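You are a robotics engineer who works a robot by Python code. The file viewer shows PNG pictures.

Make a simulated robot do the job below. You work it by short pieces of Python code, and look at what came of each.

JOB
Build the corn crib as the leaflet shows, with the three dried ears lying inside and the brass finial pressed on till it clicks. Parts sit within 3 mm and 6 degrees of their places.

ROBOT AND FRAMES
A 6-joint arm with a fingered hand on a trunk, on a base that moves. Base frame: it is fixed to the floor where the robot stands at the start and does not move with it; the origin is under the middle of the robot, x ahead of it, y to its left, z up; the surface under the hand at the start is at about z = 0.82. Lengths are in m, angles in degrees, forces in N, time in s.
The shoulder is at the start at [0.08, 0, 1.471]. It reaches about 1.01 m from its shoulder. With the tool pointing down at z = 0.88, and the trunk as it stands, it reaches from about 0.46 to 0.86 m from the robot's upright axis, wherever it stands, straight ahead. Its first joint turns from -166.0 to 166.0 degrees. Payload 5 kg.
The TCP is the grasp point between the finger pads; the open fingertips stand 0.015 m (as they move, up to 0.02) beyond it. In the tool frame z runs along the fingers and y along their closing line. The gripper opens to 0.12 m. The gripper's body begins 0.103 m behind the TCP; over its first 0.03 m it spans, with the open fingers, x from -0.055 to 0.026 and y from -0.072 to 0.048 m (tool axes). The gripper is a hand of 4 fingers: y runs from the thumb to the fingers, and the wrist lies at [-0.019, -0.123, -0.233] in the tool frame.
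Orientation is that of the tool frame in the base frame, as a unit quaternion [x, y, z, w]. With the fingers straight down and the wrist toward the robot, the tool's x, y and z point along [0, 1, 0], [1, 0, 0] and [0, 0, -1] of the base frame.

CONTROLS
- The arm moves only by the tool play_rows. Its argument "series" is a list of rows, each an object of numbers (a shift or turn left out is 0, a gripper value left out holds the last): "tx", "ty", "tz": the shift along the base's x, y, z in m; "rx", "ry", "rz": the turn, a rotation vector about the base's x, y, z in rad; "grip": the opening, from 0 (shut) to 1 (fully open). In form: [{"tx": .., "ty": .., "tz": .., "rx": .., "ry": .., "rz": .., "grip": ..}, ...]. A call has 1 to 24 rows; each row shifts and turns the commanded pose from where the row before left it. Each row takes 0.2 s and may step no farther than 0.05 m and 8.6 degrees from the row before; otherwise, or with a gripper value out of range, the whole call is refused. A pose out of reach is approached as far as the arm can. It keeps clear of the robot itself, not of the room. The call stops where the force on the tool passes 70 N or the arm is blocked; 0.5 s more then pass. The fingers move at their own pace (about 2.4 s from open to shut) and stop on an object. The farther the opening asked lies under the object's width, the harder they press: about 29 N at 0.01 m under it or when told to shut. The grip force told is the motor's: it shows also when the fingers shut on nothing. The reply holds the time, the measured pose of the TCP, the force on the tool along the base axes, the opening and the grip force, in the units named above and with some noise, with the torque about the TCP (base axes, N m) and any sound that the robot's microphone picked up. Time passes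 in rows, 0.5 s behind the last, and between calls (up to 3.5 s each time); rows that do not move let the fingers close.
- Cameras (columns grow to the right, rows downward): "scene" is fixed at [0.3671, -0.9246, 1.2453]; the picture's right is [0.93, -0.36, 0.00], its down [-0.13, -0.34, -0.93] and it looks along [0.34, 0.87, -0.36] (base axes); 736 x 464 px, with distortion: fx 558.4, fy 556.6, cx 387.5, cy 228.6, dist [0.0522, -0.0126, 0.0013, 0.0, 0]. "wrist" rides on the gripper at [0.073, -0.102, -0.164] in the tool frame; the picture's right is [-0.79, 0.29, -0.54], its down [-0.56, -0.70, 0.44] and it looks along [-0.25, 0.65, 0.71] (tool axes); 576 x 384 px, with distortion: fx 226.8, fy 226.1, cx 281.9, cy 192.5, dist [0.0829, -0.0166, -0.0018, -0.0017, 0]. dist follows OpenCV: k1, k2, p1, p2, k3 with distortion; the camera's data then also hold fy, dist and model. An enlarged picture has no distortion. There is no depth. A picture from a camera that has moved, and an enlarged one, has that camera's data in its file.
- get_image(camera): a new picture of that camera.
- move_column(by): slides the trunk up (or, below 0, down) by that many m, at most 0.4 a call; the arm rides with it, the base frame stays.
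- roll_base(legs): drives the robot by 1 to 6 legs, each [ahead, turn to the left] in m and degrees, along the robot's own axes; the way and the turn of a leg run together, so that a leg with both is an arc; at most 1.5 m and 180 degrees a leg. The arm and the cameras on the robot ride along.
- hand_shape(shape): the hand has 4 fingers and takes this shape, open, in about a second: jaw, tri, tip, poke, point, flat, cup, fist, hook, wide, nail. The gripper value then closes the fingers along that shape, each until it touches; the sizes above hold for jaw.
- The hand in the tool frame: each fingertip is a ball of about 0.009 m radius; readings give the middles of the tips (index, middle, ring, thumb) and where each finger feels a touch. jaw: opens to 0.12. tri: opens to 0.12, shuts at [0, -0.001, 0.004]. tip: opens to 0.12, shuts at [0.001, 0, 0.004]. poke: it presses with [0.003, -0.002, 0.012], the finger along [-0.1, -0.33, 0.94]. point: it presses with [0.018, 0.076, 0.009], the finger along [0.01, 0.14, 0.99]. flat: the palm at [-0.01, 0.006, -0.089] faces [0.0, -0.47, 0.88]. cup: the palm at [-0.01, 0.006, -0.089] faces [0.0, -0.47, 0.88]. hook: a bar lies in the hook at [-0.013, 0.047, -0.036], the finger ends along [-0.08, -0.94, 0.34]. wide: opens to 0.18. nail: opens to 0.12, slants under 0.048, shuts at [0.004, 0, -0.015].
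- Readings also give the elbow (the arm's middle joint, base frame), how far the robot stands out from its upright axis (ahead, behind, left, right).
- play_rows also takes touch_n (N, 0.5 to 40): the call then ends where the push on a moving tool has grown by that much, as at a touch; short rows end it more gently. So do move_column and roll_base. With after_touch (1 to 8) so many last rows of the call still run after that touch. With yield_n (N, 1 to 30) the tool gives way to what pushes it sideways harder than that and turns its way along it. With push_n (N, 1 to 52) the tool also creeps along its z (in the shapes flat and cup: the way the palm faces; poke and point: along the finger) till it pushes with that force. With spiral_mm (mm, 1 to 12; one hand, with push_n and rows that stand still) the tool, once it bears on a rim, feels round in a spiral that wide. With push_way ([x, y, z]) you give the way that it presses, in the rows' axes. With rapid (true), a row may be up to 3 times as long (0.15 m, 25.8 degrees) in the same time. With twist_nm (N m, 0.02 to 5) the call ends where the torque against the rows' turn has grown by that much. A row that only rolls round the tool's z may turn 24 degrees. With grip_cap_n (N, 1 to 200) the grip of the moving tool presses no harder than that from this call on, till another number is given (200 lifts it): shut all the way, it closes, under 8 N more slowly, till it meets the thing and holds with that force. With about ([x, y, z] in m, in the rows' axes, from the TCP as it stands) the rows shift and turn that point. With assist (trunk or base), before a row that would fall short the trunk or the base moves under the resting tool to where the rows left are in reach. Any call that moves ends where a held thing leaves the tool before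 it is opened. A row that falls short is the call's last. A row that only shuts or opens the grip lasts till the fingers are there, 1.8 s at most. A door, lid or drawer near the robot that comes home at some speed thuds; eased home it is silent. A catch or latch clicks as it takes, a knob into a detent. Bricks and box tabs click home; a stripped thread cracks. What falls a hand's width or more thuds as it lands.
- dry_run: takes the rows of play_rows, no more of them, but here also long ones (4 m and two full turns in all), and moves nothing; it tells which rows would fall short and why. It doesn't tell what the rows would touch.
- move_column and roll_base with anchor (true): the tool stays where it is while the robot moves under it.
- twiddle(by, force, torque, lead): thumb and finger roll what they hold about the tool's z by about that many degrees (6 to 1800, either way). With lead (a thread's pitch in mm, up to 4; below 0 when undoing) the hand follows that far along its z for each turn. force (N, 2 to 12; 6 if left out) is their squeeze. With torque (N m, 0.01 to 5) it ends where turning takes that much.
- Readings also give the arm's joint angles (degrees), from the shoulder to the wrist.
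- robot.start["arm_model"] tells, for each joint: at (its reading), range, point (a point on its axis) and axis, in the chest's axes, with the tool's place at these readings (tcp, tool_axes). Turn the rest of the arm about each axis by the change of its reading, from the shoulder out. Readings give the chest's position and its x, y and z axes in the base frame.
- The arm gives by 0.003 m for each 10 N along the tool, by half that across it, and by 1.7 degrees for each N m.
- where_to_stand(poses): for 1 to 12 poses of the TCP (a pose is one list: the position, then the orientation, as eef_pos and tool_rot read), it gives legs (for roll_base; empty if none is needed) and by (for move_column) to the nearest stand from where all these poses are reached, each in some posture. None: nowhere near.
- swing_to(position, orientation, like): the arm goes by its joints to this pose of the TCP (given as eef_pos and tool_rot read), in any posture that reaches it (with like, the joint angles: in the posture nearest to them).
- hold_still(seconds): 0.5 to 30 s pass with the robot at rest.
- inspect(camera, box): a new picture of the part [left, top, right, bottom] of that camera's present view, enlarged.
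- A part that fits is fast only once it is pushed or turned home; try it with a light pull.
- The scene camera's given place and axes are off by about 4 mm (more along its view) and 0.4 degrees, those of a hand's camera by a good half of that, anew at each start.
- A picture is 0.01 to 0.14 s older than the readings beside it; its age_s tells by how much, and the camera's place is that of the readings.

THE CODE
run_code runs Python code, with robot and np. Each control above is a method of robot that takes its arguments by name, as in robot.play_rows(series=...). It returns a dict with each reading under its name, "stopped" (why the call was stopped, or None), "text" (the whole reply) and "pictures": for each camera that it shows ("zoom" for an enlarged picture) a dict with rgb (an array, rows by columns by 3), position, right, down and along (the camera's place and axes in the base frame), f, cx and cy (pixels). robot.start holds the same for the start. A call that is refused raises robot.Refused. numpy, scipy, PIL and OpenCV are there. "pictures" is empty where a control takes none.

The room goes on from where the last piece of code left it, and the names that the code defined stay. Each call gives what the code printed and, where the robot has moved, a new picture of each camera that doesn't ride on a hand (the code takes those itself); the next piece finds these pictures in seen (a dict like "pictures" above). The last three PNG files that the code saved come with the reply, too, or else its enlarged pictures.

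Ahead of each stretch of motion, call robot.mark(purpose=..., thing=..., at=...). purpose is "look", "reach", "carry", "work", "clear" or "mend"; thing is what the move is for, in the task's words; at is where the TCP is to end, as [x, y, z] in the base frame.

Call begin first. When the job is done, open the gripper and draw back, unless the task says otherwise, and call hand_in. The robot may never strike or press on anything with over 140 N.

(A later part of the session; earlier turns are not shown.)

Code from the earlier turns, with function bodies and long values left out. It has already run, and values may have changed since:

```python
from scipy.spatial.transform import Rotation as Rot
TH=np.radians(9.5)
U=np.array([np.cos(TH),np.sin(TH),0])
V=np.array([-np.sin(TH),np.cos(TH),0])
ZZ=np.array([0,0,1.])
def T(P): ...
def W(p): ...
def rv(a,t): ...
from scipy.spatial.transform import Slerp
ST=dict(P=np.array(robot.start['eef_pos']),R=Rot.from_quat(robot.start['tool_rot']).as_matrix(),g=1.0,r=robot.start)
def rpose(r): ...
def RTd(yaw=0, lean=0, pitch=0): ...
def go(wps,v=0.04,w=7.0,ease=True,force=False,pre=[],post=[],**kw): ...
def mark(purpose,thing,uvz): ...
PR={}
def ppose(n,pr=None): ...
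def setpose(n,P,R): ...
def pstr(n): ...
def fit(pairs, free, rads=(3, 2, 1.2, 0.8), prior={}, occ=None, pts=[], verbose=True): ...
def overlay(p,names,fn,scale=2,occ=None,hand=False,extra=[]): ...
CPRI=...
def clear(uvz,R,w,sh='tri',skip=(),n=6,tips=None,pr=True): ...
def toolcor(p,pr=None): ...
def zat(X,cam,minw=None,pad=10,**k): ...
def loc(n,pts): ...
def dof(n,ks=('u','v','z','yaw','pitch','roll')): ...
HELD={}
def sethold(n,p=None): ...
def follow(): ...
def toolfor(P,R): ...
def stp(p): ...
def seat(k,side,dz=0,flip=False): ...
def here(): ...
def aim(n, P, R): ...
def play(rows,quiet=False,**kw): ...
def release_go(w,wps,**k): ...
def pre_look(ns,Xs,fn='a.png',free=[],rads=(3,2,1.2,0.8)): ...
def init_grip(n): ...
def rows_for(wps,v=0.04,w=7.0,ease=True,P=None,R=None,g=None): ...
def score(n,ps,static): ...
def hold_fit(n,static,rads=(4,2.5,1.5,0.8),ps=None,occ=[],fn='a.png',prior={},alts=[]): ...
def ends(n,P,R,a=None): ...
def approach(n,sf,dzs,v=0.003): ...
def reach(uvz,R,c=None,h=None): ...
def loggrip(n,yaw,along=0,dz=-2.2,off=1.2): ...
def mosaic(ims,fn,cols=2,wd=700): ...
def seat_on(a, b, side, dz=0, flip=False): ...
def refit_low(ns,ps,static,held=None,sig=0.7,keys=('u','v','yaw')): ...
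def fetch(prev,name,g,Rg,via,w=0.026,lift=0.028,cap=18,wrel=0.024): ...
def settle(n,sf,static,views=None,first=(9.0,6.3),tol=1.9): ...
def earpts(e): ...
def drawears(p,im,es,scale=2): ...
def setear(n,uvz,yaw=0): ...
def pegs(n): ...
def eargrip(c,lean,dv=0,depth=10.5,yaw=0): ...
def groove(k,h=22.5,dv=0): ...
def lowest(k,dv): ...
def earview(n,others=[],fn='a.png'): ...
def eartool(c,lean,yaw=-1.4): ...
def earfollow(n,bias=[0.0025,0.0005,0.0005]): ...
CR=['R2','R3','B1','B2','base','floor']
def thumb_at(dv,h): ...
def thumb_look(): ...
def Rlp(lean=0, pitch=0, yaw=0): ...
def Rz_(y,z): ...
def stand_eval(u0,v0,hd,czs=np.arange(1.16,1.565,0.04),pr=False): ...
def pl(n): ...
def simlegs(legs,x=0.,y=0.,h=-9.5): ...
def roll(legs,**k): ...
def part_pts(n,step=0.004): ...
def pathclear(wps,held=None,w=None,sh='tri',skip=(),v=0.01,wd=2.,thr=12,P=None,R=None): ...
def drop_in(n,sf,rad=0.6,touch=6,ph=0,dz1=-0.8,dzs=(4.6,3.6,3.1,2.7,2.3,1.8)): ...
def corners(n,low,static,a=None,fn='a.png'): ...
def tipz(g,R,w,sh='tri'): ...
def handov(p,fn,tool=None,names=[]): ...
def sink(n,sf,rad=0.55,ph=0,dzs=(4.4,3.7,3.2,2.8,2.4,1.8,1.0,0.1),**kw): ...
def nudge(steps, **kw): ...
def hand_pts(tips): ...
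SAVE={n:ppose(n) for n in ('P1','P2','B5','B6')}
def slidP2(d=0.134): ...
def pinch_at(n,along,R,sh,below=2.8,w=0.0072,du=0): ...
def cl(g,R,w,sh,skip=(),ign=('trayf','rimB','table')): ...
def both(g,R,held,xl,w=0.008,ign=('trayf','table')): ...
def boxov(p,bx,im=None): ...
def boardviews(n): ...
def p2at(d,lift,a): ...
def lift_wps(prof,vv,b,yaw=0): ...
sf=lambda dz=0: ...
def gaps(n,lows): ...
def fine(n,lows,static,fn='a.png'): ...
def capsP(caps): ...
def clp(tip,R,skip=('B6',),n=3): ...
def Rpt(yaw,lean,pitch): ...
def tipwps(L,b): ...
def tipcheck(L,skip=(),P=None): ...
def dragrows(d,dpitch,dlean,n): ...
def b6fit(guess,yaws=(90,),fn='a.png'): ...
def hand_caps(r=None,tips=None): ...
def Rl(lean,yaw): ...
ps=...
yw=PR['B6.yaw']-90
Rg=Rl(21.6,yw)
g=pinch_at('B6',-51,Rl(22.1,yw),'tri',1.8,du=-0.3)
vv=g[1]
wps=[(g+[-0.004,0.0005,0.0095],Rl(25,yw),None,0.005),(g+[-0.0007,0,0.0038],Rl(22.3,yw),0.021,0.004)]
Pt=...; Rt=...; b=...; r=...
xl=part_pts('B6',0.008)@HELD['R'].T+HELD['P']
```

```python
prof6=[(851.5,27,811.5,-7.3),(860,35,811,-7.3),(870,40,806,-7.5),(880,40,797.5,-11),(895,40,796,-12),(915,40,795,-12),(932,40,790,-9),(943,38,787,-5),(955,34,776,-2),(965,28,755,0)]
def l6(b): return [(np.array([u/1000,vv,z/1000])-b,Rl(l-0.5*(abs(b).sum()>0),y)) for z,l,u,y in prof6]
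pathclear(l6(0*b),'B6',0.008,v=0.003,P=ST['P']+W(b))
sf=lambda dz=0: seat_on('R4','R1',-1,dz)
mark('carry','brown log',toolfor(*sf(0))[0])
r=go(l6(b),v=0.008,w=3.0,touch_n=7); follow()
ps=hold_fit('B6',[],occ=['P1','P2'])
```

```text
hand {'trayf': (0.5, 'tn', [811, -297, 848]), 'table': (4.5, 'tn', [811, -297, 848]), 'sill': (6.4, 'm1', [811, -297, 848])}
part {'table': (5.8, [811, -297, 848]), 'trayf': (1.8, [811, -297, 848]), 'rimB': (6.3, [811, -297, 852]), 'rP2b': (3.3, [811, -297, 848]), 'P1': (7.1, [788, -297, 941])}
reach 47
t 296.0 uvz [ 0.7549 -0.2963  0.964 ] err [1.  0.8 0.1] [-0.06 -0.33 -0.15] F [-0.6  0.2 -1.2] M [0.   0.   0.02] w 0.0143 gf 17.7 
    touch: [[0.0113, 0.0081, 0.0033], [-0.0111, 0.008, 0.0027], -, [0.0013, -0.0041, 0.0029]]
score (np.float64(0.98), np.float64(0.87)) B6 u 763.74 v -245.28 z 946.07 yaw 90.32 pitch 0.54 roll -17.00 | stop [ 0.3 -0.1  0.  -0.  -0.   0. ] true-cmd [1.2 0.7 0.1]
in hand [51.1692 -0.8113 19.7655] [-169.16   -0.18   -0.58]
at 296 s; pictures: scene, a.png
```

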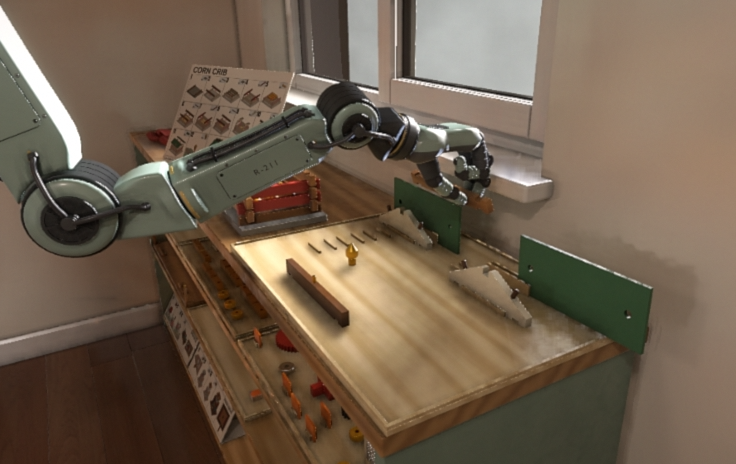

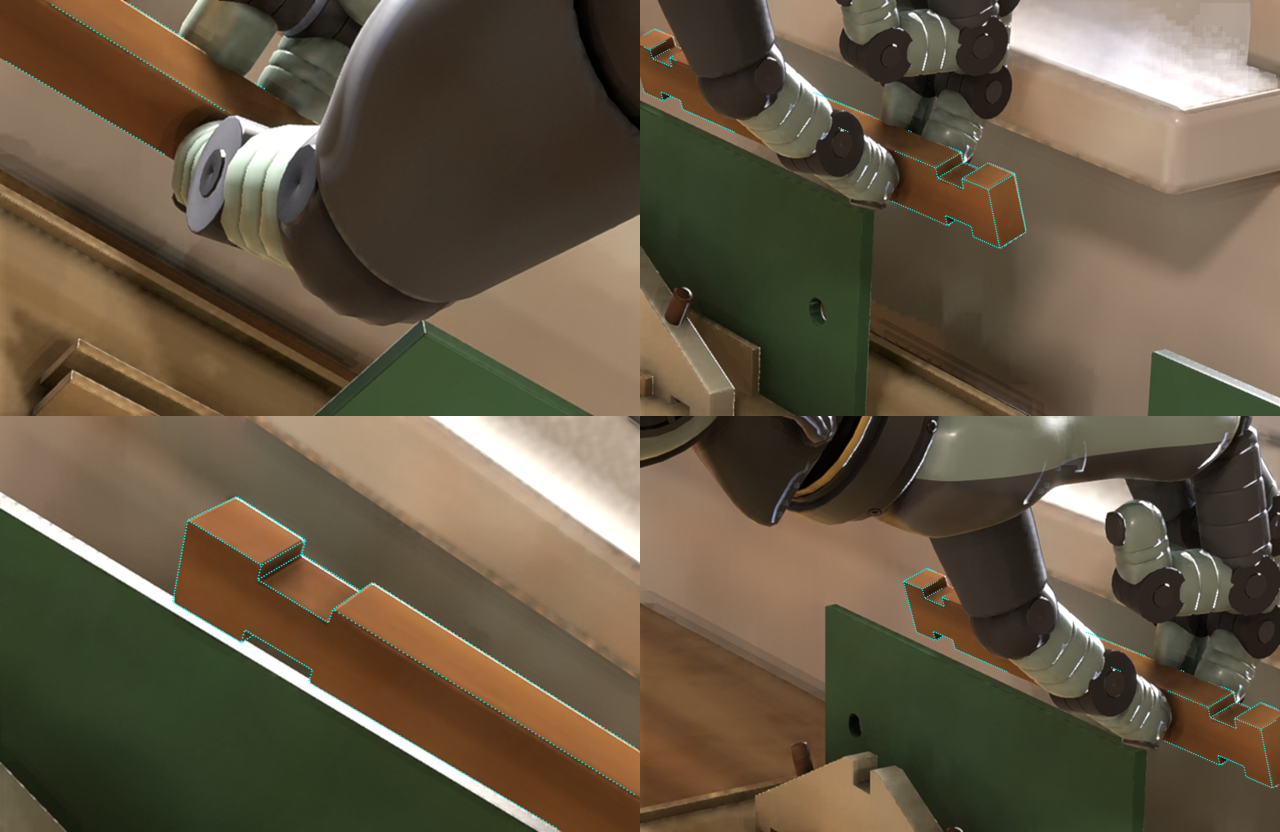

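```python
bias=np.array([2.2,1.5,0.5])/1000
tp,tR=toolfor(*sf(13)); tp=tp-bias; h=here(); Rm=Slerp([0,1],Rot.from_matrix([ST['R'],tR]))
wps=[([0.70,-0.25,0.972],Rm(0.2).as_matrix(),None,0.035),([0.535,-0.02,0.972],Rm(0.92).as_matrix()),(tp+[0,-0.03,0.026],tR,None,0.04),(tp,tR,None,0.02)]
pathclear(wps,'B6',0.008,thr=20)
r=go(wps,v=0.042,w=5); follow()
ps=hold_fit('B6',CR); refit_low(['R1','R4'],ps,['B5','B3','B4','R2','R3','B1','B2','base'],'B6'); e=ends('B6',*sf())
if abs(e[:,:2]).max()<6 and e[:,2].min()>8:
    approach('B6',sf,(9,5.6),v=0.004); ps=hold_fit('B6',CR,rads=(3,2,1.2,0.8),fn=None); e=fine('B6',['R4','R1'],['B5','B3','B4','R2','R3','B1','B2','base'])
```

```text
hand {'R4': (15.2, 'mn', [503, 115, 936])}
part {'R1': (5.0, [503, 115, 936]), 'R4': (4.9, [503, 115, 936]), 'B4': (19.2, [503, 115, 936])}
reach 18
t 300.1 uvz [0.5045 0.1161 0.9368] err [1.6 1.1 1. ] [-0.1  -0.32 -0.16] F [0.3 0.1 0.1] M [-0.03 -0.02 -0.02] w 0.0127 gf 18.1 
    touch: [[0.0109, 0.0078, 0.003], [-0.0107, 0.0086, 0.0024], -, [0.0011, -0.004, 0.0031]]
score (np.float64(0.91), np.float64(0.74)) B6 u 510.39 v 166.86 z 917.11 yaw 88.10 pitch 0.28 roll -2.71 | stop [ 0.8 -0.3 -0.6  0.2  0.1  0.2] true-cmd [2.5 0.8 0.4]
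in hand [51.0141 -0.594  19.6482] [-171.62   -0.61   -0.3 ]
   R1 u 579.99 v 250.90 z 890.15 yaw 178.34 pitch 0.12 roll -0.09
   R4 u 574.93 v 80.96 z 890.12 yaw 178.04 pitch 0.10 roll -0.86
ends off [ 0.69 -0.89 13.49] [ 1.32 -0.92 12.64] roll -2.7
t 301.0 uvz [0.5037 0.1186 0.9293] err [0.7 2.8 1. ] [ 0.17 -0.42 -0.01] F [ 0.   1.4 -0.8] M [-0.03  0.02  0.03] w 0.0128 gf 18.3 
    touch: [[0.0109, 0.0068, 0.0031], [-0.0113, 0.0074, 0.003], -, [0.0011, -0.0043, 0.0032]]
score (np.float64(0.97), np.float64(0.76)) B6 u 509.95 v 168.05 z 910.47 yaw 87.80 pitch -0.37 roll -0.17 | stop [ 1.8 -1.6 -0.4  0.1  0.2  0.1] true-cmd [2.5 1.1 0.6]
in hand [50.9601  0.0063 19.3906] [-171.77   -0.47    0.29]
   R4 u 574.90 v 80.87 z 890.12 yaw 177.93 pitch 0.10 roll -0.86
   R1 u 580.03 v 250.96 z 890.15 yaw 178.36 pitch 0.12 roll -0.24
   R4 needs shift (u,v) [ 0.23 -0.02] top at 1.64
   R1 needs shift (u,v) [-1.21 -0.18] top at 0.55
ends off [-0.23  0.1   5.92] [1.2  0.05 7.01] roll -0.1
at 301 s; pictures: scene, a.png
```

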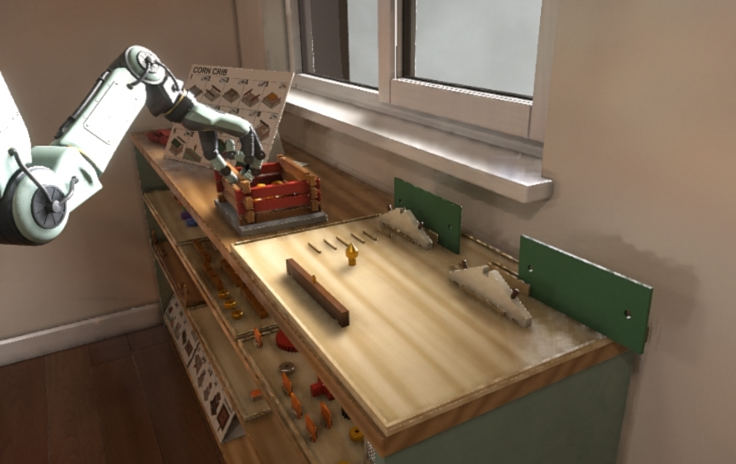

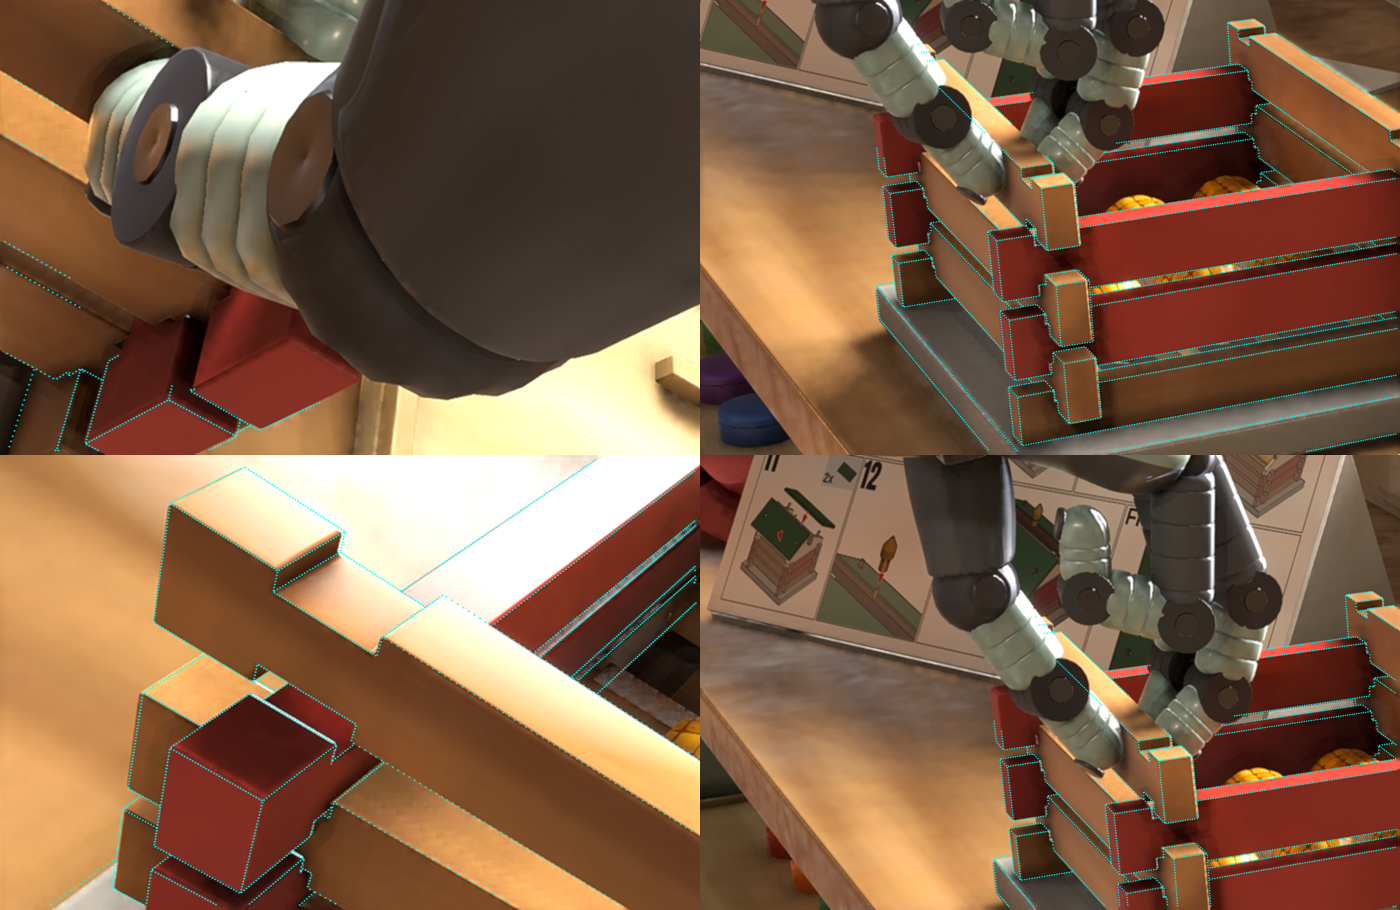

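```python
def sink(n,sf,rad=0.75,ph=0,dzs=(4.7,4.0,3.6,3.3,3.0,2.7,2.3,1.4,0.4),**kw):
    P,R=ST['P'],ST['R']; rows=[]; wps=[]
    for i,dz in enumerate(dzs):
        Ps,Rs=sf(dz); a=ph+i*2*np.pi/5; wps.append(aim(n,Ps+W([np.cos(a),np.sin(a),0])*rad/1000*(0<i<len(dzs)-3),Rs))
    for a in wps:
        rr,_=rows_for([a],v=0.01,ease=False,P=P,R=R); rows+=rr; P,R=W(a[0]),a[1]
    r=play(rows,**kw); follow(); return r
sink('B6',sf); ps=hold_fit('B6',CR,rads=(2.5,1.5,0.8),alts=[sf(),sf(3.8)]); e=ends('B6',*sf()); gaps('B6',['R4','R1'])
```

```text
t 303.0 uvz [0.5032 0.117  0.9235] err [0.3 1.2 0.9] [ 0.03 -0.35  0.05] F [-0.  -0.1 -0.8] M [ 0.02 -0.02  0.02] w 0.0126 gf 18.0 
    touch: [[0.0109, 0.0081, 0.0031], [-0.0108, 0.0074, 0.0024], -, [0.0008, -0.0031, 0.0025]]
score (np.float64(0.98), np.float64(0.75)) B6 u 508.91 v 167.93 z 904.30 yaw 88.18 pitch 0.03 roll 0.09 | stop [ 1.5 -0.2 -0.2  0.1  0.1  0.1] true-cmd [1.7 0.9 0.7]
in hand [51.1889  0.2806 19.5306] [-171.7    -0.4     0.48]
ends off [-0.66 -0.01  0.36] [-0.38 -0.02  0.28] roll 0.1
   R4 needs shift (u,v) [0.64 0.07] top at 7.2
   R1 needs shift (u,v) [ 0.35 -0.12] top at 7.28
at 303 s; pictures: scene, a.png
```

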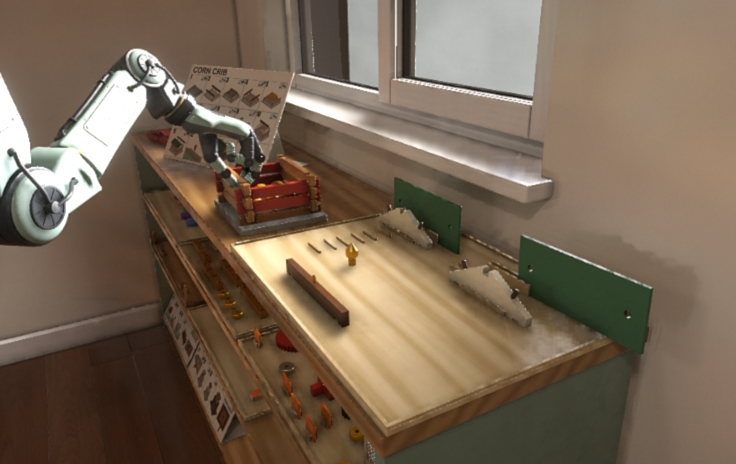

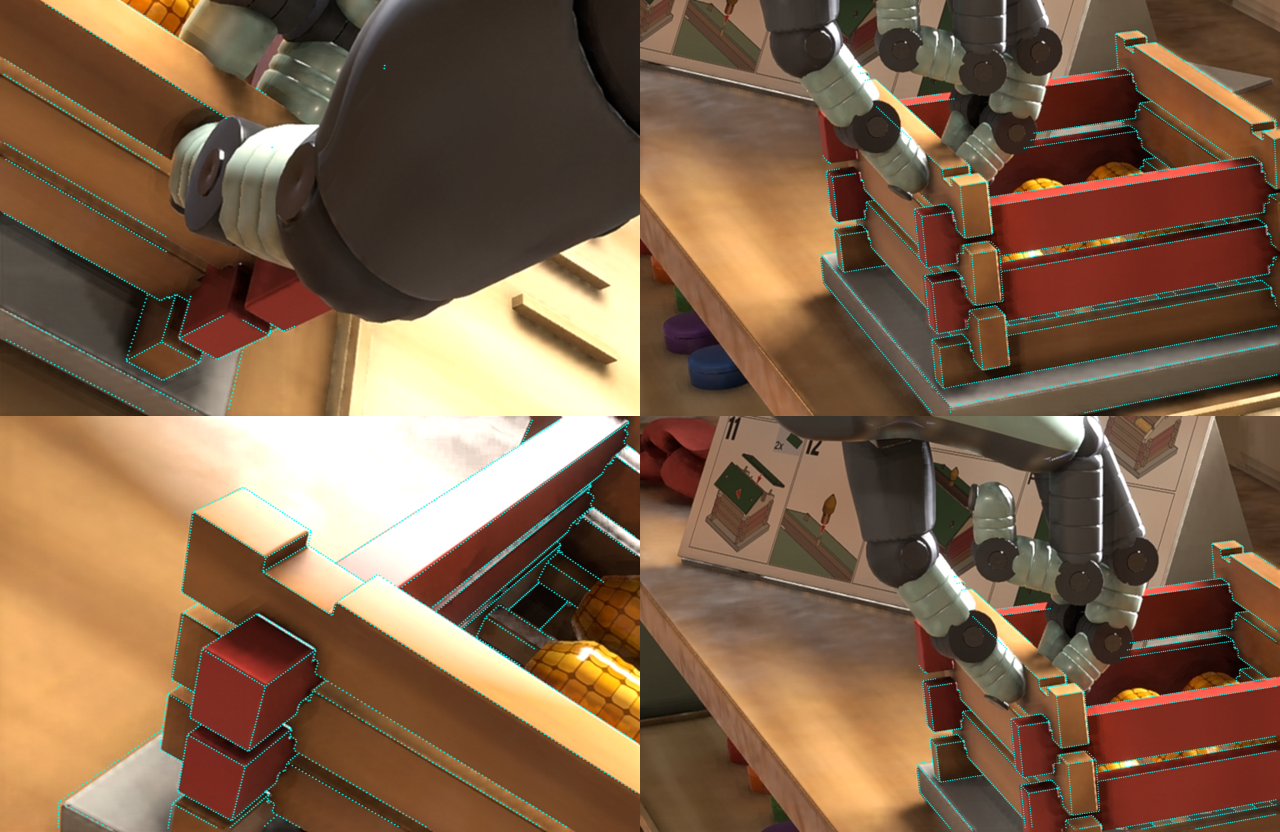

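```python
CR.append('B6')
NOM={'B1':(0,-1),'B2':(0,1),'R3':(1,-1),'R2':(1,1),'B4':(2,-1),'B3':(2,1),'R4':(3,-1),'R1':(3,1),'B6':(4,-1),'B5':(4,1)}
def report(ns=None):
    Pb,Rb=ppose('base')
    for n in (ns or NOM):
        Pn,Rn_=seat(*NOM[n]); Pc,Rc=ppose(n); d=Rb.T@(Pc-Pn)*1000; dy=(np.degrees(np.arctan2(Rc[1,0],Rc[0,0])-np.arctan2(Rn_[1,0],Rn_[0,0]))+90)%180-90
        print('%5s off %s |%.1f| yaw %.2f roll %.1f'%(n,np.round(d,2),np.linalg.norm(d),dy,PR[n+'.roll']))
def cribviews(zs=(14,110),n=3):
    pp=[]
    for x in (-1,1):
        for y in (-1,1):
            X=loc('base',[[x*a,y*c,z] for a in (50,92) for c in (65,112) for z in (-14,zs[1])]); q=zat(X,'wrist',minw=130,pad=2,n=n)
            if q: pp.append(q)
    for x in (-1,1): pp.append(zat(loc('base',[[x*a,c,z] for a in (40,92) for c in (-112,-60) for z in (-14,zs[1])]),'scene',n=6,pad=2))
    pp.append(zat(loc('base',[[a,c,z] for a in (-92,92) for c in (-112,112) for z in (-14,zs[1])]),'scene',n=6,pad=2))
    return pp
def cribfit(pp,ns,keys=('u','v','yaw'),sig=0.8,extra=[],verbose=False):
    wp=[p for p in pp if p['cam']=='wrist']; sk=sum([stp(p) for p in {p['stop']:p for p in wp}.values()],[]); fr=[n+'.'+k for n in ns for k in keys]+extra
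    fit([(p,CR) for p in pp],sk+fr,rads=(1.5,0.9),prior={**{k:CPRI[k] for k in sk},**{k:(PR[k],sig) for k in fr}},verbose=verbose)
pp=cribviews((14,90)); cribfit(pp,list(NOM),verbose=True); report(); mosaic([overlay(p,CR,None) for p in pp[:2]+pp[-3:-1]],'a.png')
```

```text
fit n=5407 med|res| 0.12 mm B1.u=510.23(0.06) B1.v=168.24(0.14) B1.yaw=88.59(0.04) B2.u=647.05(0.10) B2.v=165.44(0.20) B2.yaw=88.34(0.07) R3.u=575.60(0.07) R3.v=81.78(0.12) R3.yaw=-1.60(0.10) R2.u=580.62(0.08) R2.v=251.85(0.08) R2.yaw=-1.42(0.07) B4.u=509.56(0.06) B4.v=168.36(0.13) B4.yaw=88.32(0.04) B3.u=646.05(0.08) B3.v=164.74(0.11) B3.yaw=88.31(0.05) R4.u=574.58(0.08) R4.v=80.76(0.13) R4.yaw=177.83(0.12) R1.u=580.01(0.11) R1.v=251.26(0.08) R1.yaw=178.26(0.06) B6.u=508.73(0.06) B6.v=168.22(0.11) B6.yaw=88.26(0.04) B5.u=645.13(0.06) B5.v=163.74(0.10) B5.yaw=88.18(0.04)
   B1 off [-0.69 -0.9   0.34] |1.2| yaw 0.06 roll 0.0
   B2 off [ 0.08 -0.19  0.13] |0.2| yaw -0.19 roll 0.0
   R3 off [-1.16 -0.6   0.17] |1.3| yaw -0.13 roll 0.4
   R2 off [-0.51 -0.57  0.12] |0.8| yaw 0.05 roll -0.1
   B4 off [-1.37 -0.8   0.08] |1.6| yaw -0.21 roll 1.2
   B3 off [-0.9  -0.92  0.14] |1.3| yaw -0.22 roll 0.7
   R4 off [-2.15 -1.65  0.47] |2.8| yaw -0.70 roll -0.9
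   R1 off [-1.11 -1.17  0.5 ] |1.7| yaw -0.27 roll -0.2
   B6 off [-2.19 -0.96  0.67] |2.5| yaw -0.28 roll 0.1
   B5 off [-1.79 -1.94  0.39] |2.7| yaw -0.35 roll 0.3
at 303 s; pictures: a.png
```

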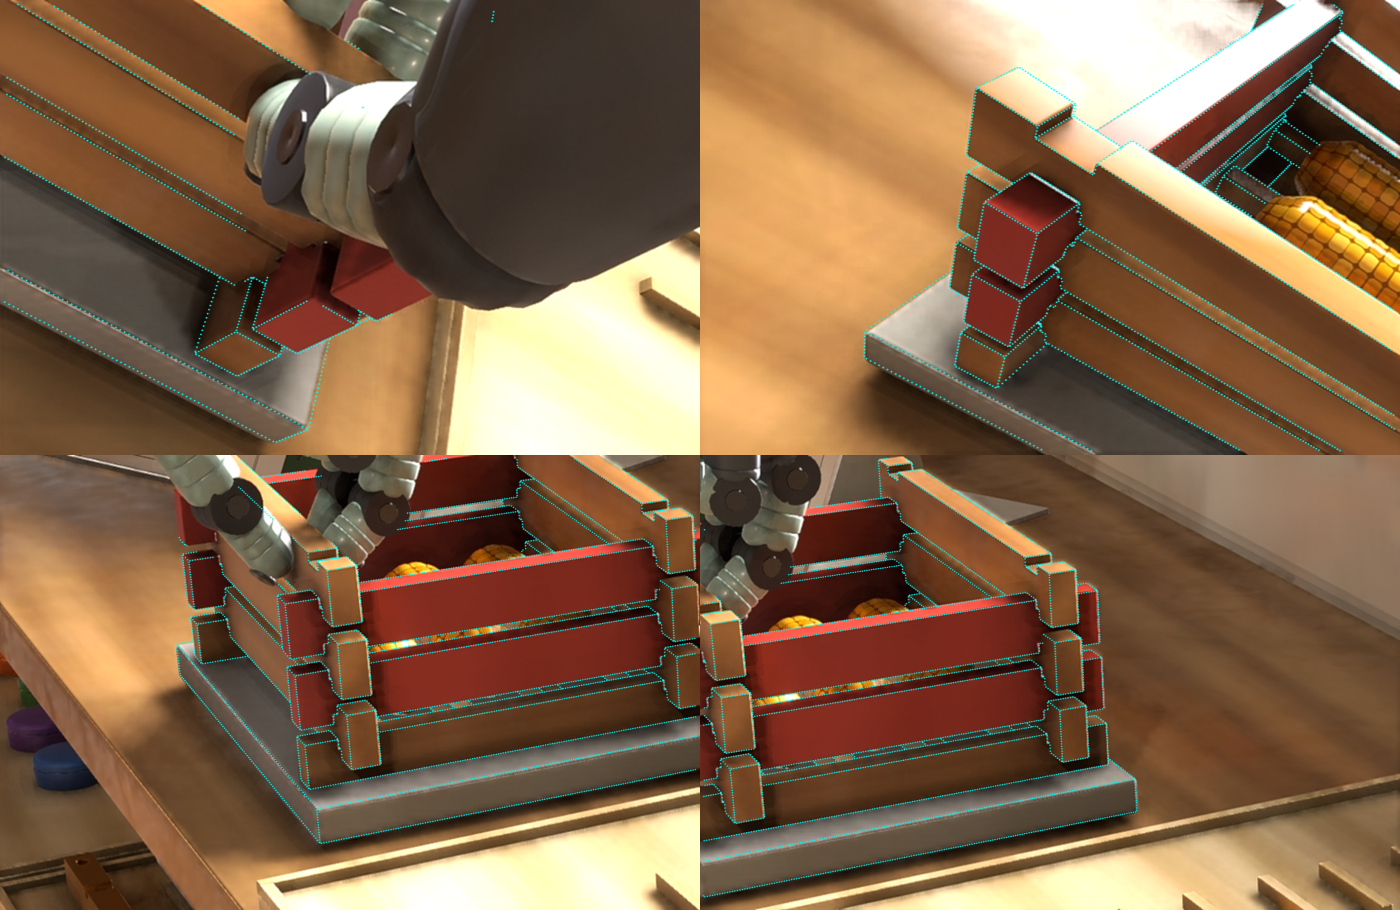

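```python
mark('work','brown log',here()+[0.002,0.001,0])
r=nudge([(0.8,0.3,0),(0.9,0.4,0),(0.7,0.3,0)]); follow()
for n,d in (('R4',(1.2,0.3)),('R1',(0.4,0.2)),('B5',(0.9,0)),('B4',(0.3,0))): PR[n+'.u']+=d[0]; PR[n+'.v']+=d[1]
ps=hold_fit('B6',['B1','B2','R2','R3','base','floor'],rads=(2.5,1.5,0.8),fn=None,occ=['R1','R4','B3','B4','B5'])
pp=cribviews((14,90)); cribfit(pp,list(NOM),sig=1.5); cribfit(pp,list(NOM)); report(); mosaic([overlay(p,CR,None) for p in pp[:2]+pp[-3:-1]],'a.png')
```

```text
t 303.8 uvz [0.5049 0.1181 0.922 ] err [-0.4  1.3 -0.6] [-0.06 -0.26  0.21] F [-0.5 -0.   0.3] M [ 0.01 -0.    0.01] w 0.0126 gf 17.9 
    touch: [[0.0104, 0.0078, 0.0033], [-0.011, 0.0089, 0.0031], -, [0.0012, -0.0037, 0.0033]]
score (np.float64(0.96), np.float64(0.74)) B6 u 510.66 v 168.65 z 904.11 yaw 88.49 pitch -0.13 roll 0.50 | stop [ 1.8 -0.5  1.1  0.   0.1  0. ] true-cmd [1.3 0.8 0.5]
in hand [51.0615  0.0353 19.3241] [-171.31   -0.07    0.16]
   B1 off [-0.71 -0.86  0.34] |1.2| yaw 0.05 roll 0.0
   B2 off [ 0.02 -0.07  0.13] |0.1| yaw -0.18 roll 0.0
   R3 off [-1.21 -0.46  0.17] |1.3| yaw -0.08 roll 0.4
   R2 off [-0.51 -0.55  0.12] |0.8| yaw 0.02 roll -0.1
   B4 off [-1.12 -0.72  0.08] |1.3| yaw -0.16 roll 1.2
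   B3 off [-0.8  -0.85  0.14] |1.2| yaw -0.24 roll 0.7
   R4 off [-1.19 -1.22  0.47] |1.8| yaw -0.23 roll -0.9
   R1 off [-0.23 -0.95  0.5 ] |1.1| yaw -0.33 roll -0.2
   B6 off [-0.27 -0.44  0.48] |0.7| yaw -0.05 roll 0.5
   B5 off [-0.74 -1.85  0.39] |2.0| yaw -0.20 roll 0.3
at 304 s; pictures: scene, a.png
```

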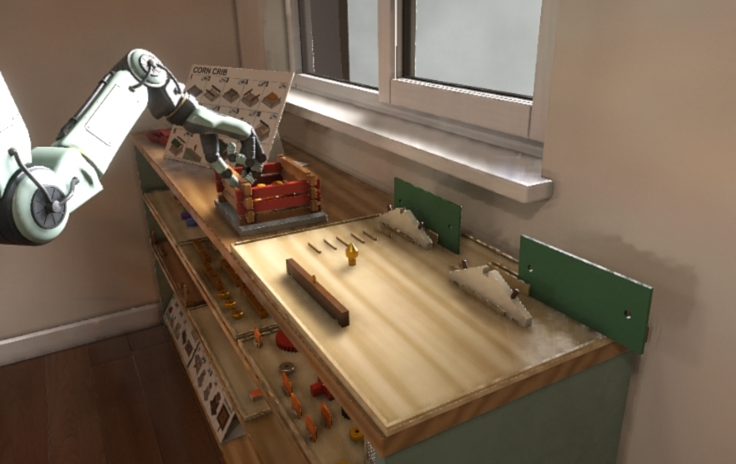

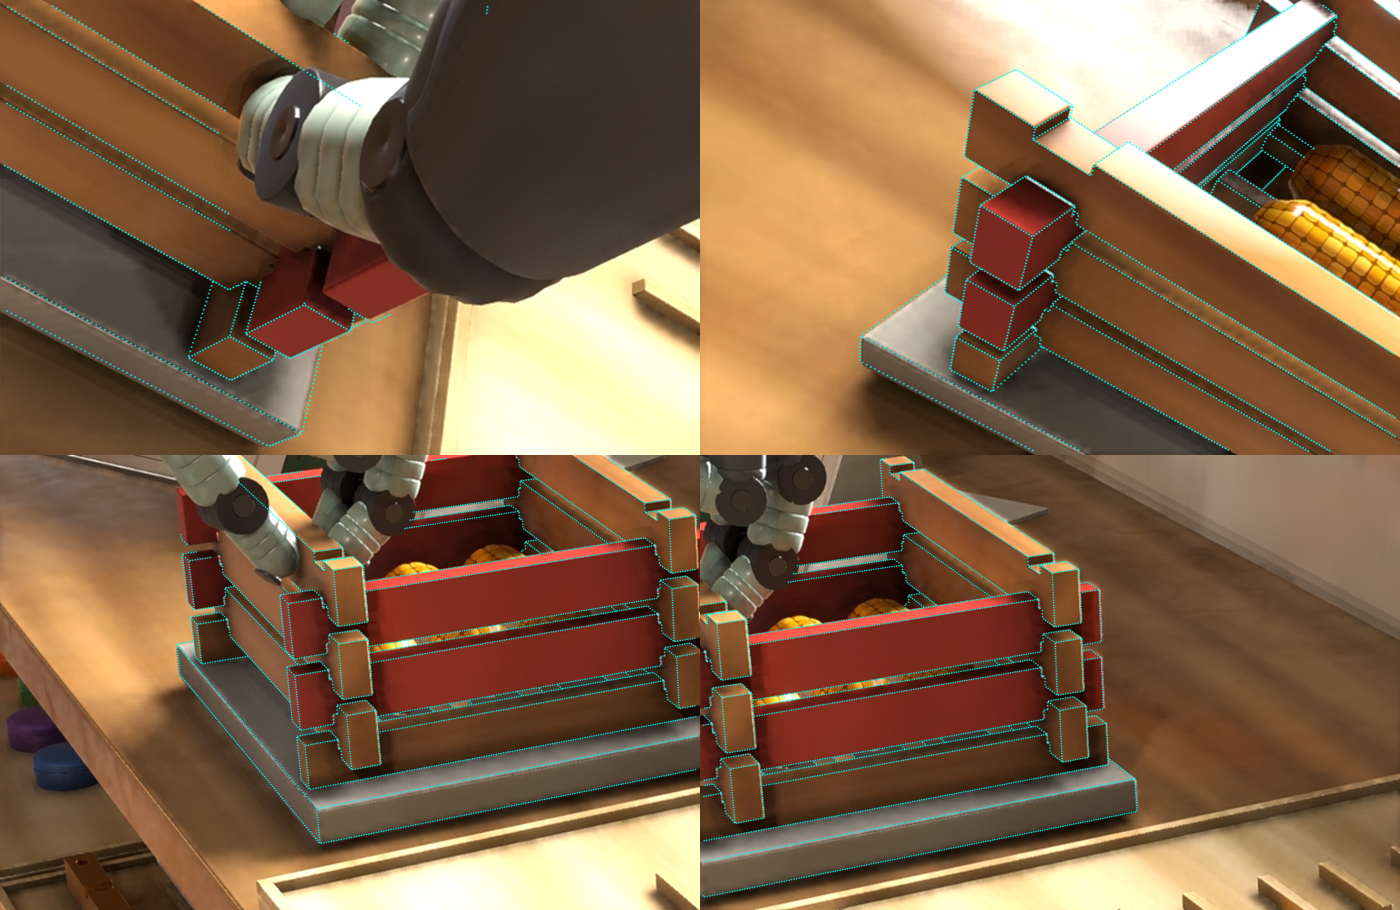

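```python
NOM.update({'G2':(5,1),'G1':(5,-1)})
def gabgrip(n,R,zf,w=0.0072,du=0):
    c=T(loc(n,[0,0,zf])[0]); t=tipz(c,R,w)/1000; f=t[:2].mean(0); mid=(f+t[2])/2
    return c+np.array([c[0]-mid[0]+du/1000,c[1]-mid[1],c[2]-f[2]])
Rg=RTd(-0.2,9); g=gabgrip('G2',Rg,40.5); print(g,tipz(g,Rg,0.0072)); clear(g,Rg,0.026)
h=here(); bias=np.array([0.8,-0.5,0.8])/1000
wps=[([0.53,0.06,0.975],None,None,0.04),([0.68,-0.33,0.955],Rg,0.026),(g-bias+[-0.006,0.005,0.06],Rg,None,0.04),(g-bias+[-0.002,0,0.022],Rg,None,0.022)]
pathclear([(h+[0,0,0.028],None)]+wps,None,0.026,skip=('B6',),thr=16)
mark('clear','brown log',h+[0,0,0.028]); release_go(0.024,[(h+[0,0,0.028],None)],v=0.025)
mark('reach','gable',g); r=go(wps,v=0.045,w=7)
ps=pre_look(['G2','P2','P1','G1'],[loc('G2',[[20,0,0],[88,0,40]]),loc('G2',[[-88,0,0],[20,0,54]]),loc('P1',[[-110,0,46],[-40,0,-46]]),loc('P2',[[110,0,46],[60,0,-46]])],free=['G2.u','G2.v','G2.yaw'])
Pt,Rt=toolcor(ps[0]); b=T(Pt-ST['P'])
P,R=rpose(r); p=zat([P+[0,0,-0.02],P+R@[0,0.07,-0.1],P+R@[0,-0.05,-0.05]],'scene',pad=8,n=4); handov(p,'b.png',(Pt,Rt),['G2'])
```

```text
[ 0.7201 -0.4022  0.871 ] [[ 732.9 -391.2  868. ]
 [ 733.7 -413.7  868.6]
 [ 708.2 -402.1  865.6]]
[ 720.1 -402.2  871. ] [(5.2, 'P2', 'm1'), (6.0, 'G2', 't3'), (22.6, 'rG2a', 't3'), (24.8, 'trayf', 'tn'), (25.3, 'rXa', 'in'), (27.0, 'rG2b', 'in')]
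hand {'R4': (15.1, 'mn', [505, 117, 933]), 'G2': (6.3, 'i3', [717, -402, 892]), 'P2': (13.9, 'm2', [717, -402, 892])}
reach 22
t 305.8 uvz [0.5056 0.1184 0.9512] err [0.2 1.6 0.6] [ 0.03 -0.35  0.05] F [ 0.6 -0.1 -0.5] M [0.01 0.03 0.02] w 0.0243 gf 0.1 
t 309.6 uvz [ 0.7176 -0.3998  0.8926] err [0.2 1.9 0.4] [ 0.29 -0.38  0.08] F [-0.5  0.4 -0.4] M [-0.01 -0.03  0.01] w 0.0262 gf 0.1 
fit n=711 med|res| 0.10 mm G2.u=720.51(0.17) G2.v=-401.80(0.16) G2.yaw=89.75(0.08)
   stop [ 0.14 -0.95 -0.11 -0.02  0.02 -0.08] true-cmd [0.37 0.91 0.26] [ 0.28 -0.37 -0.09]
at 310 s; pictures: scene, a.png, b.png
```

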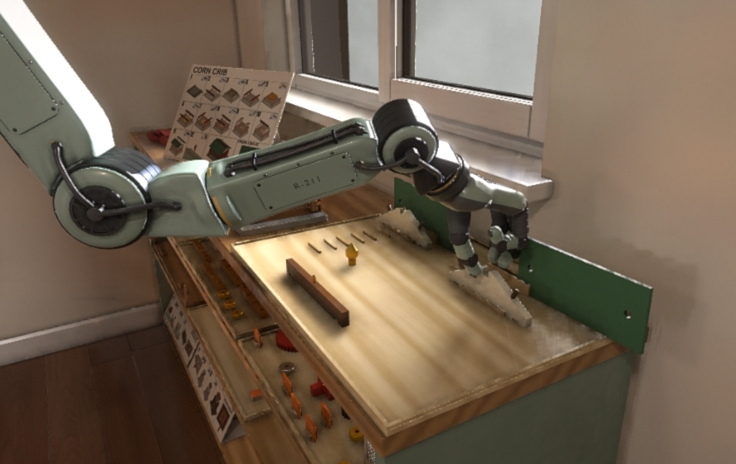

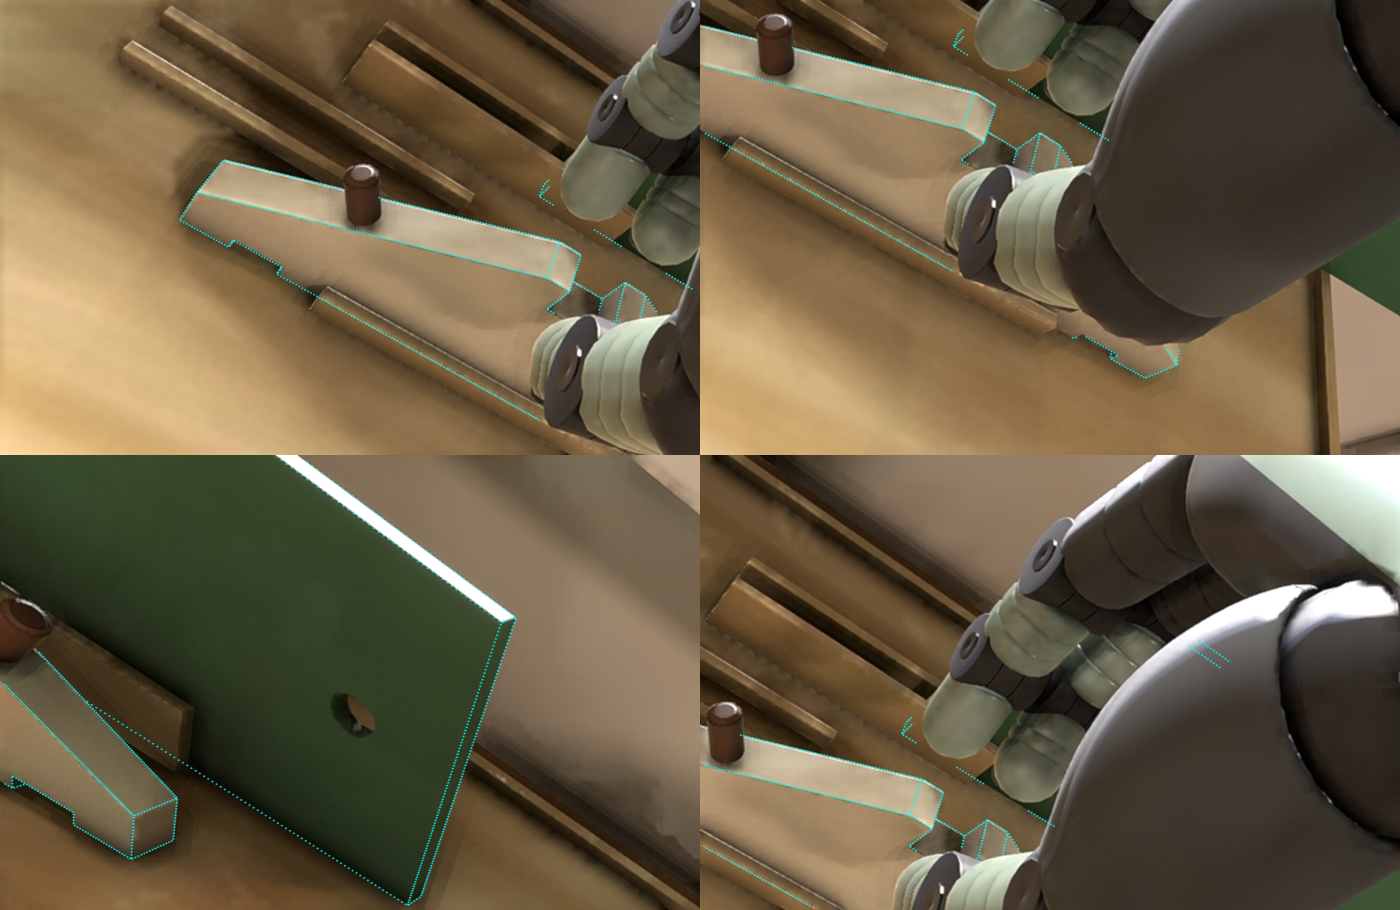

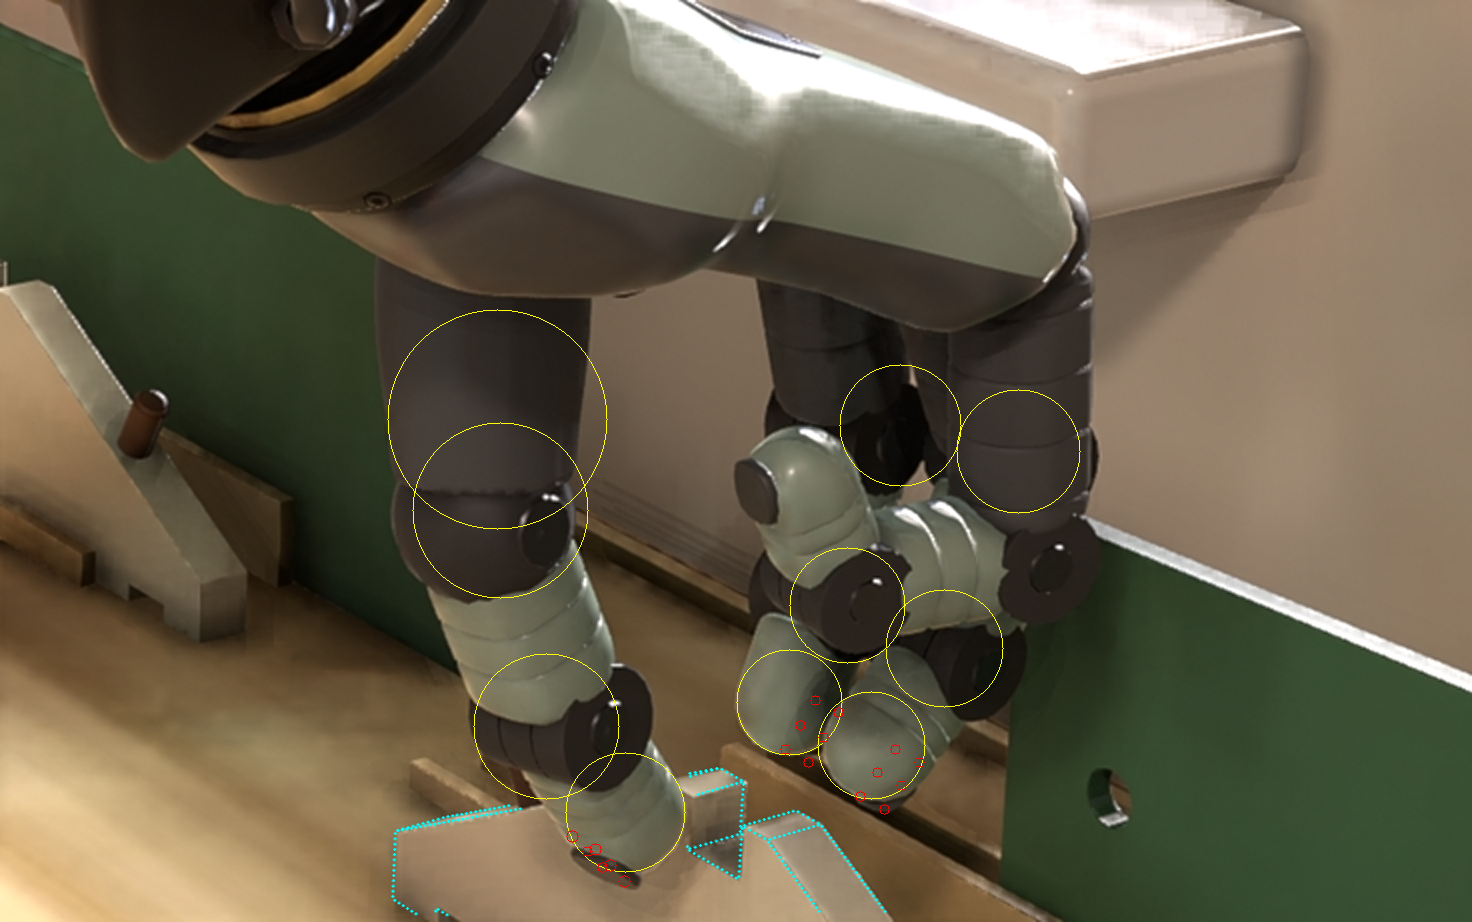

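```python
g=gabgrip('G2',Rg,40.5,du=0.3)
r=go([(g-b+[-0.0005,0,0.006],Rg,0.023,0.012),(g-b,Rg,None,0.006)],post=[dict(grip=0.0),{},{}],grip_cap_n=18); print(r['fingertips'])
init_grip('G2')
def gabviews(n):
    ps=[]
    for a,b_ in ((-88,-40),(40,88)):
        X=loc(n,[[x,y,z] for x in (a,b_) for y in (-15,15) for z in (-14,36)]); ps+=[zat(X,'wrist',minw=150),zat(X,'scene')]
    ps.append(zat(loc(n,[[x,0,z] for x in (-40,40) for z in (0,54)]),'wrist',minw=200))
    return [p for p in ps if p is not None]
ps=hold_fit('G2',[],ps=gabviews('G2'))
sf=lambda dz=0: seat_on('B6','B5',1,dz,True)
tp,tR=toolfor(*sf(0)); print(tp,T(tR[:,1]),reach(tp,tR)); clear(tp,tR,0.024,skip=('G2','G2pegs'));
```

```text
t 312.4 uvz [ 0.7201 -0.402   0.872 ] err [0.3 0.6 1.2] [ 0.21 -0.3   0.08] F [-0.6 -0.8  0.1] M [-0.03  0.02  0.  ] w 0.0065 gf 17.4 
    touch: [[0.0105, 0.0053, 0.0033], [-0.0105, 0.0045, 0.0042], -, [0.0014, -0.007, 0.0039]]
[[0.0108, 0.0108, 0.0048], [-0.0103, 0.0115, 0.0047], [-0.0322, -0.0073, -0.0752], [0.0001, -0.0136, 0.0031]]
pushed 5.5
score (np.float64(0.48), np.float64(0.45)) G2 u 721.19 v -402.04 z 828.49 yaw 89.87 pitch -0.04 roll 0.84 | stop [-0.3 -0.6 -1.2  0.   0.  -0. ] true-cmd [ 0.  0. -0.]
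in hand [ 0.3049 -5.5412 41.9318] [-169.78   -0.21   -0.08]
[0.5813 0.2492 0.9604] [0.0367 0.9835 0.1774] (32, [-36, 32, 79, 39, -83, -52])
[581.3 249.2 960.4] [(34.7, 'R1', 't3'), (51.3, 'B5', 'm3'), (52.3, 'B6', 'i3'), (60.9, 'R2', 'tn'), (64.9, 'E2', 'tn'), (68.6, 'B3', 'mn')]
at 312 s; pictures: scene, a.png
```

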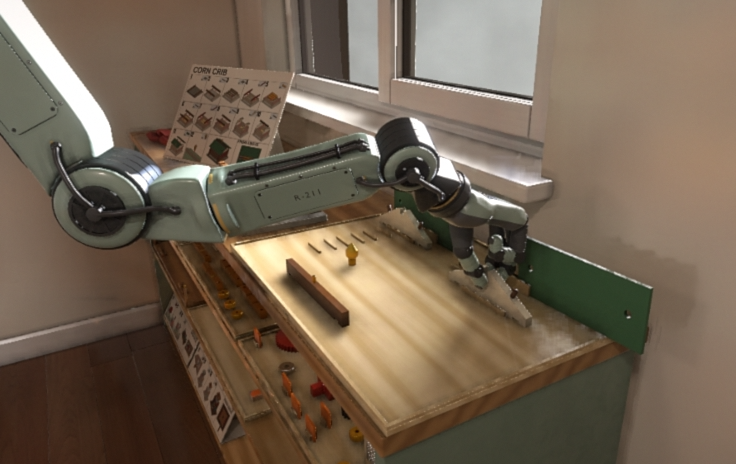

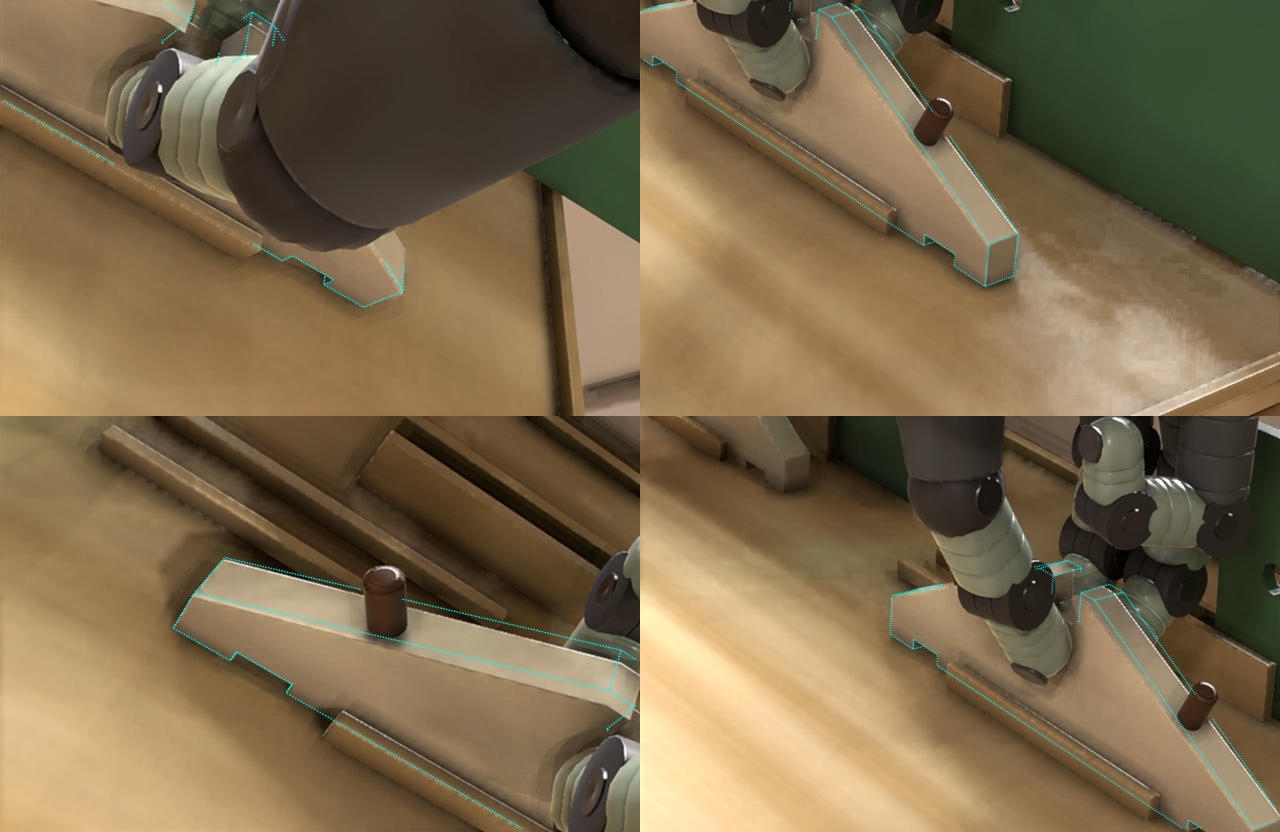

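```python
Pc,Rc=W([0.7208,-0.402,0.828]),rv(ZZ,TH+np.radians(89.8)); alts=[(Pc,rv(V,np.radians(-a))@Rc) for a in (2,4,6)]
ps=hold_fit('G2',[],ps=ps,alts=alts,rads=(2.5,1.5,0.8),fn='b.png')
tp,tR=toolfor(*sf(0)); print(tp,T(tR[:,1]),reach(tp,tR))
bias=np.array([2.5,1.0,0.8])/1000
tp,tR=toolfor(*sf(13)); tp=tp-bias; h=here(); Rm=Slerp([0,1],Rot.from_matrix([ST['R'],tR]))
wps=[(h+[0,0,0.014],None,None,0.012),(h+[-0.02,0.01,0.06],Rm(0.03).as_matrix(),None,0.035),([0.655,-0.25,0.985],Rm(0.3).as_matrix()),([0.60,0.08,1.012],Rm(0.88).as_matrix()),(tp+[0,-0.035,0.026],tR,None,0.04),(tp,tR,None,0.02)]
pathclear(wps,'G2',0.008,thr=20)
```

```text
score (np.float64(0.9), np.float64(0.69)) G2 u 721.73 v -402.17 z 828.47 yaw 89.80 pitch 0.07 roll -3.19 | stop [-0.1 -0.6 -1.3 -0.   0.  -0. ] true-cmd [ 0.2 -0.  -0.1]
in hand [ 0.2551 -5.1863 41.9382] [-173.81   -0.29   -0.04]
[0.5814 0.2519 0.9604] [0.0363 0.9935 0.1078] (30, [-37, 34, 77, 35, -85, -51])
hand {'P2': (12.4, 'm1', [720, -403, 881])}
part {'table': (14.2, [720, -403, 881]), 'trayf': (10.2, [720, -403, 881]), 'rG2a': (3.9, [720, -403, 881]), 'rG2b': (4.5, [720, -403, 881]), 'rXa': (15.3, [720, -403, 881]), 'B5': (4.8, [579, 251, 973]), 'B6': (4.6, [579, 251, 973]), 'R1': (18.5, [579, 251, 973])}
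reach 15
at 312 s; pictures: b.png
```

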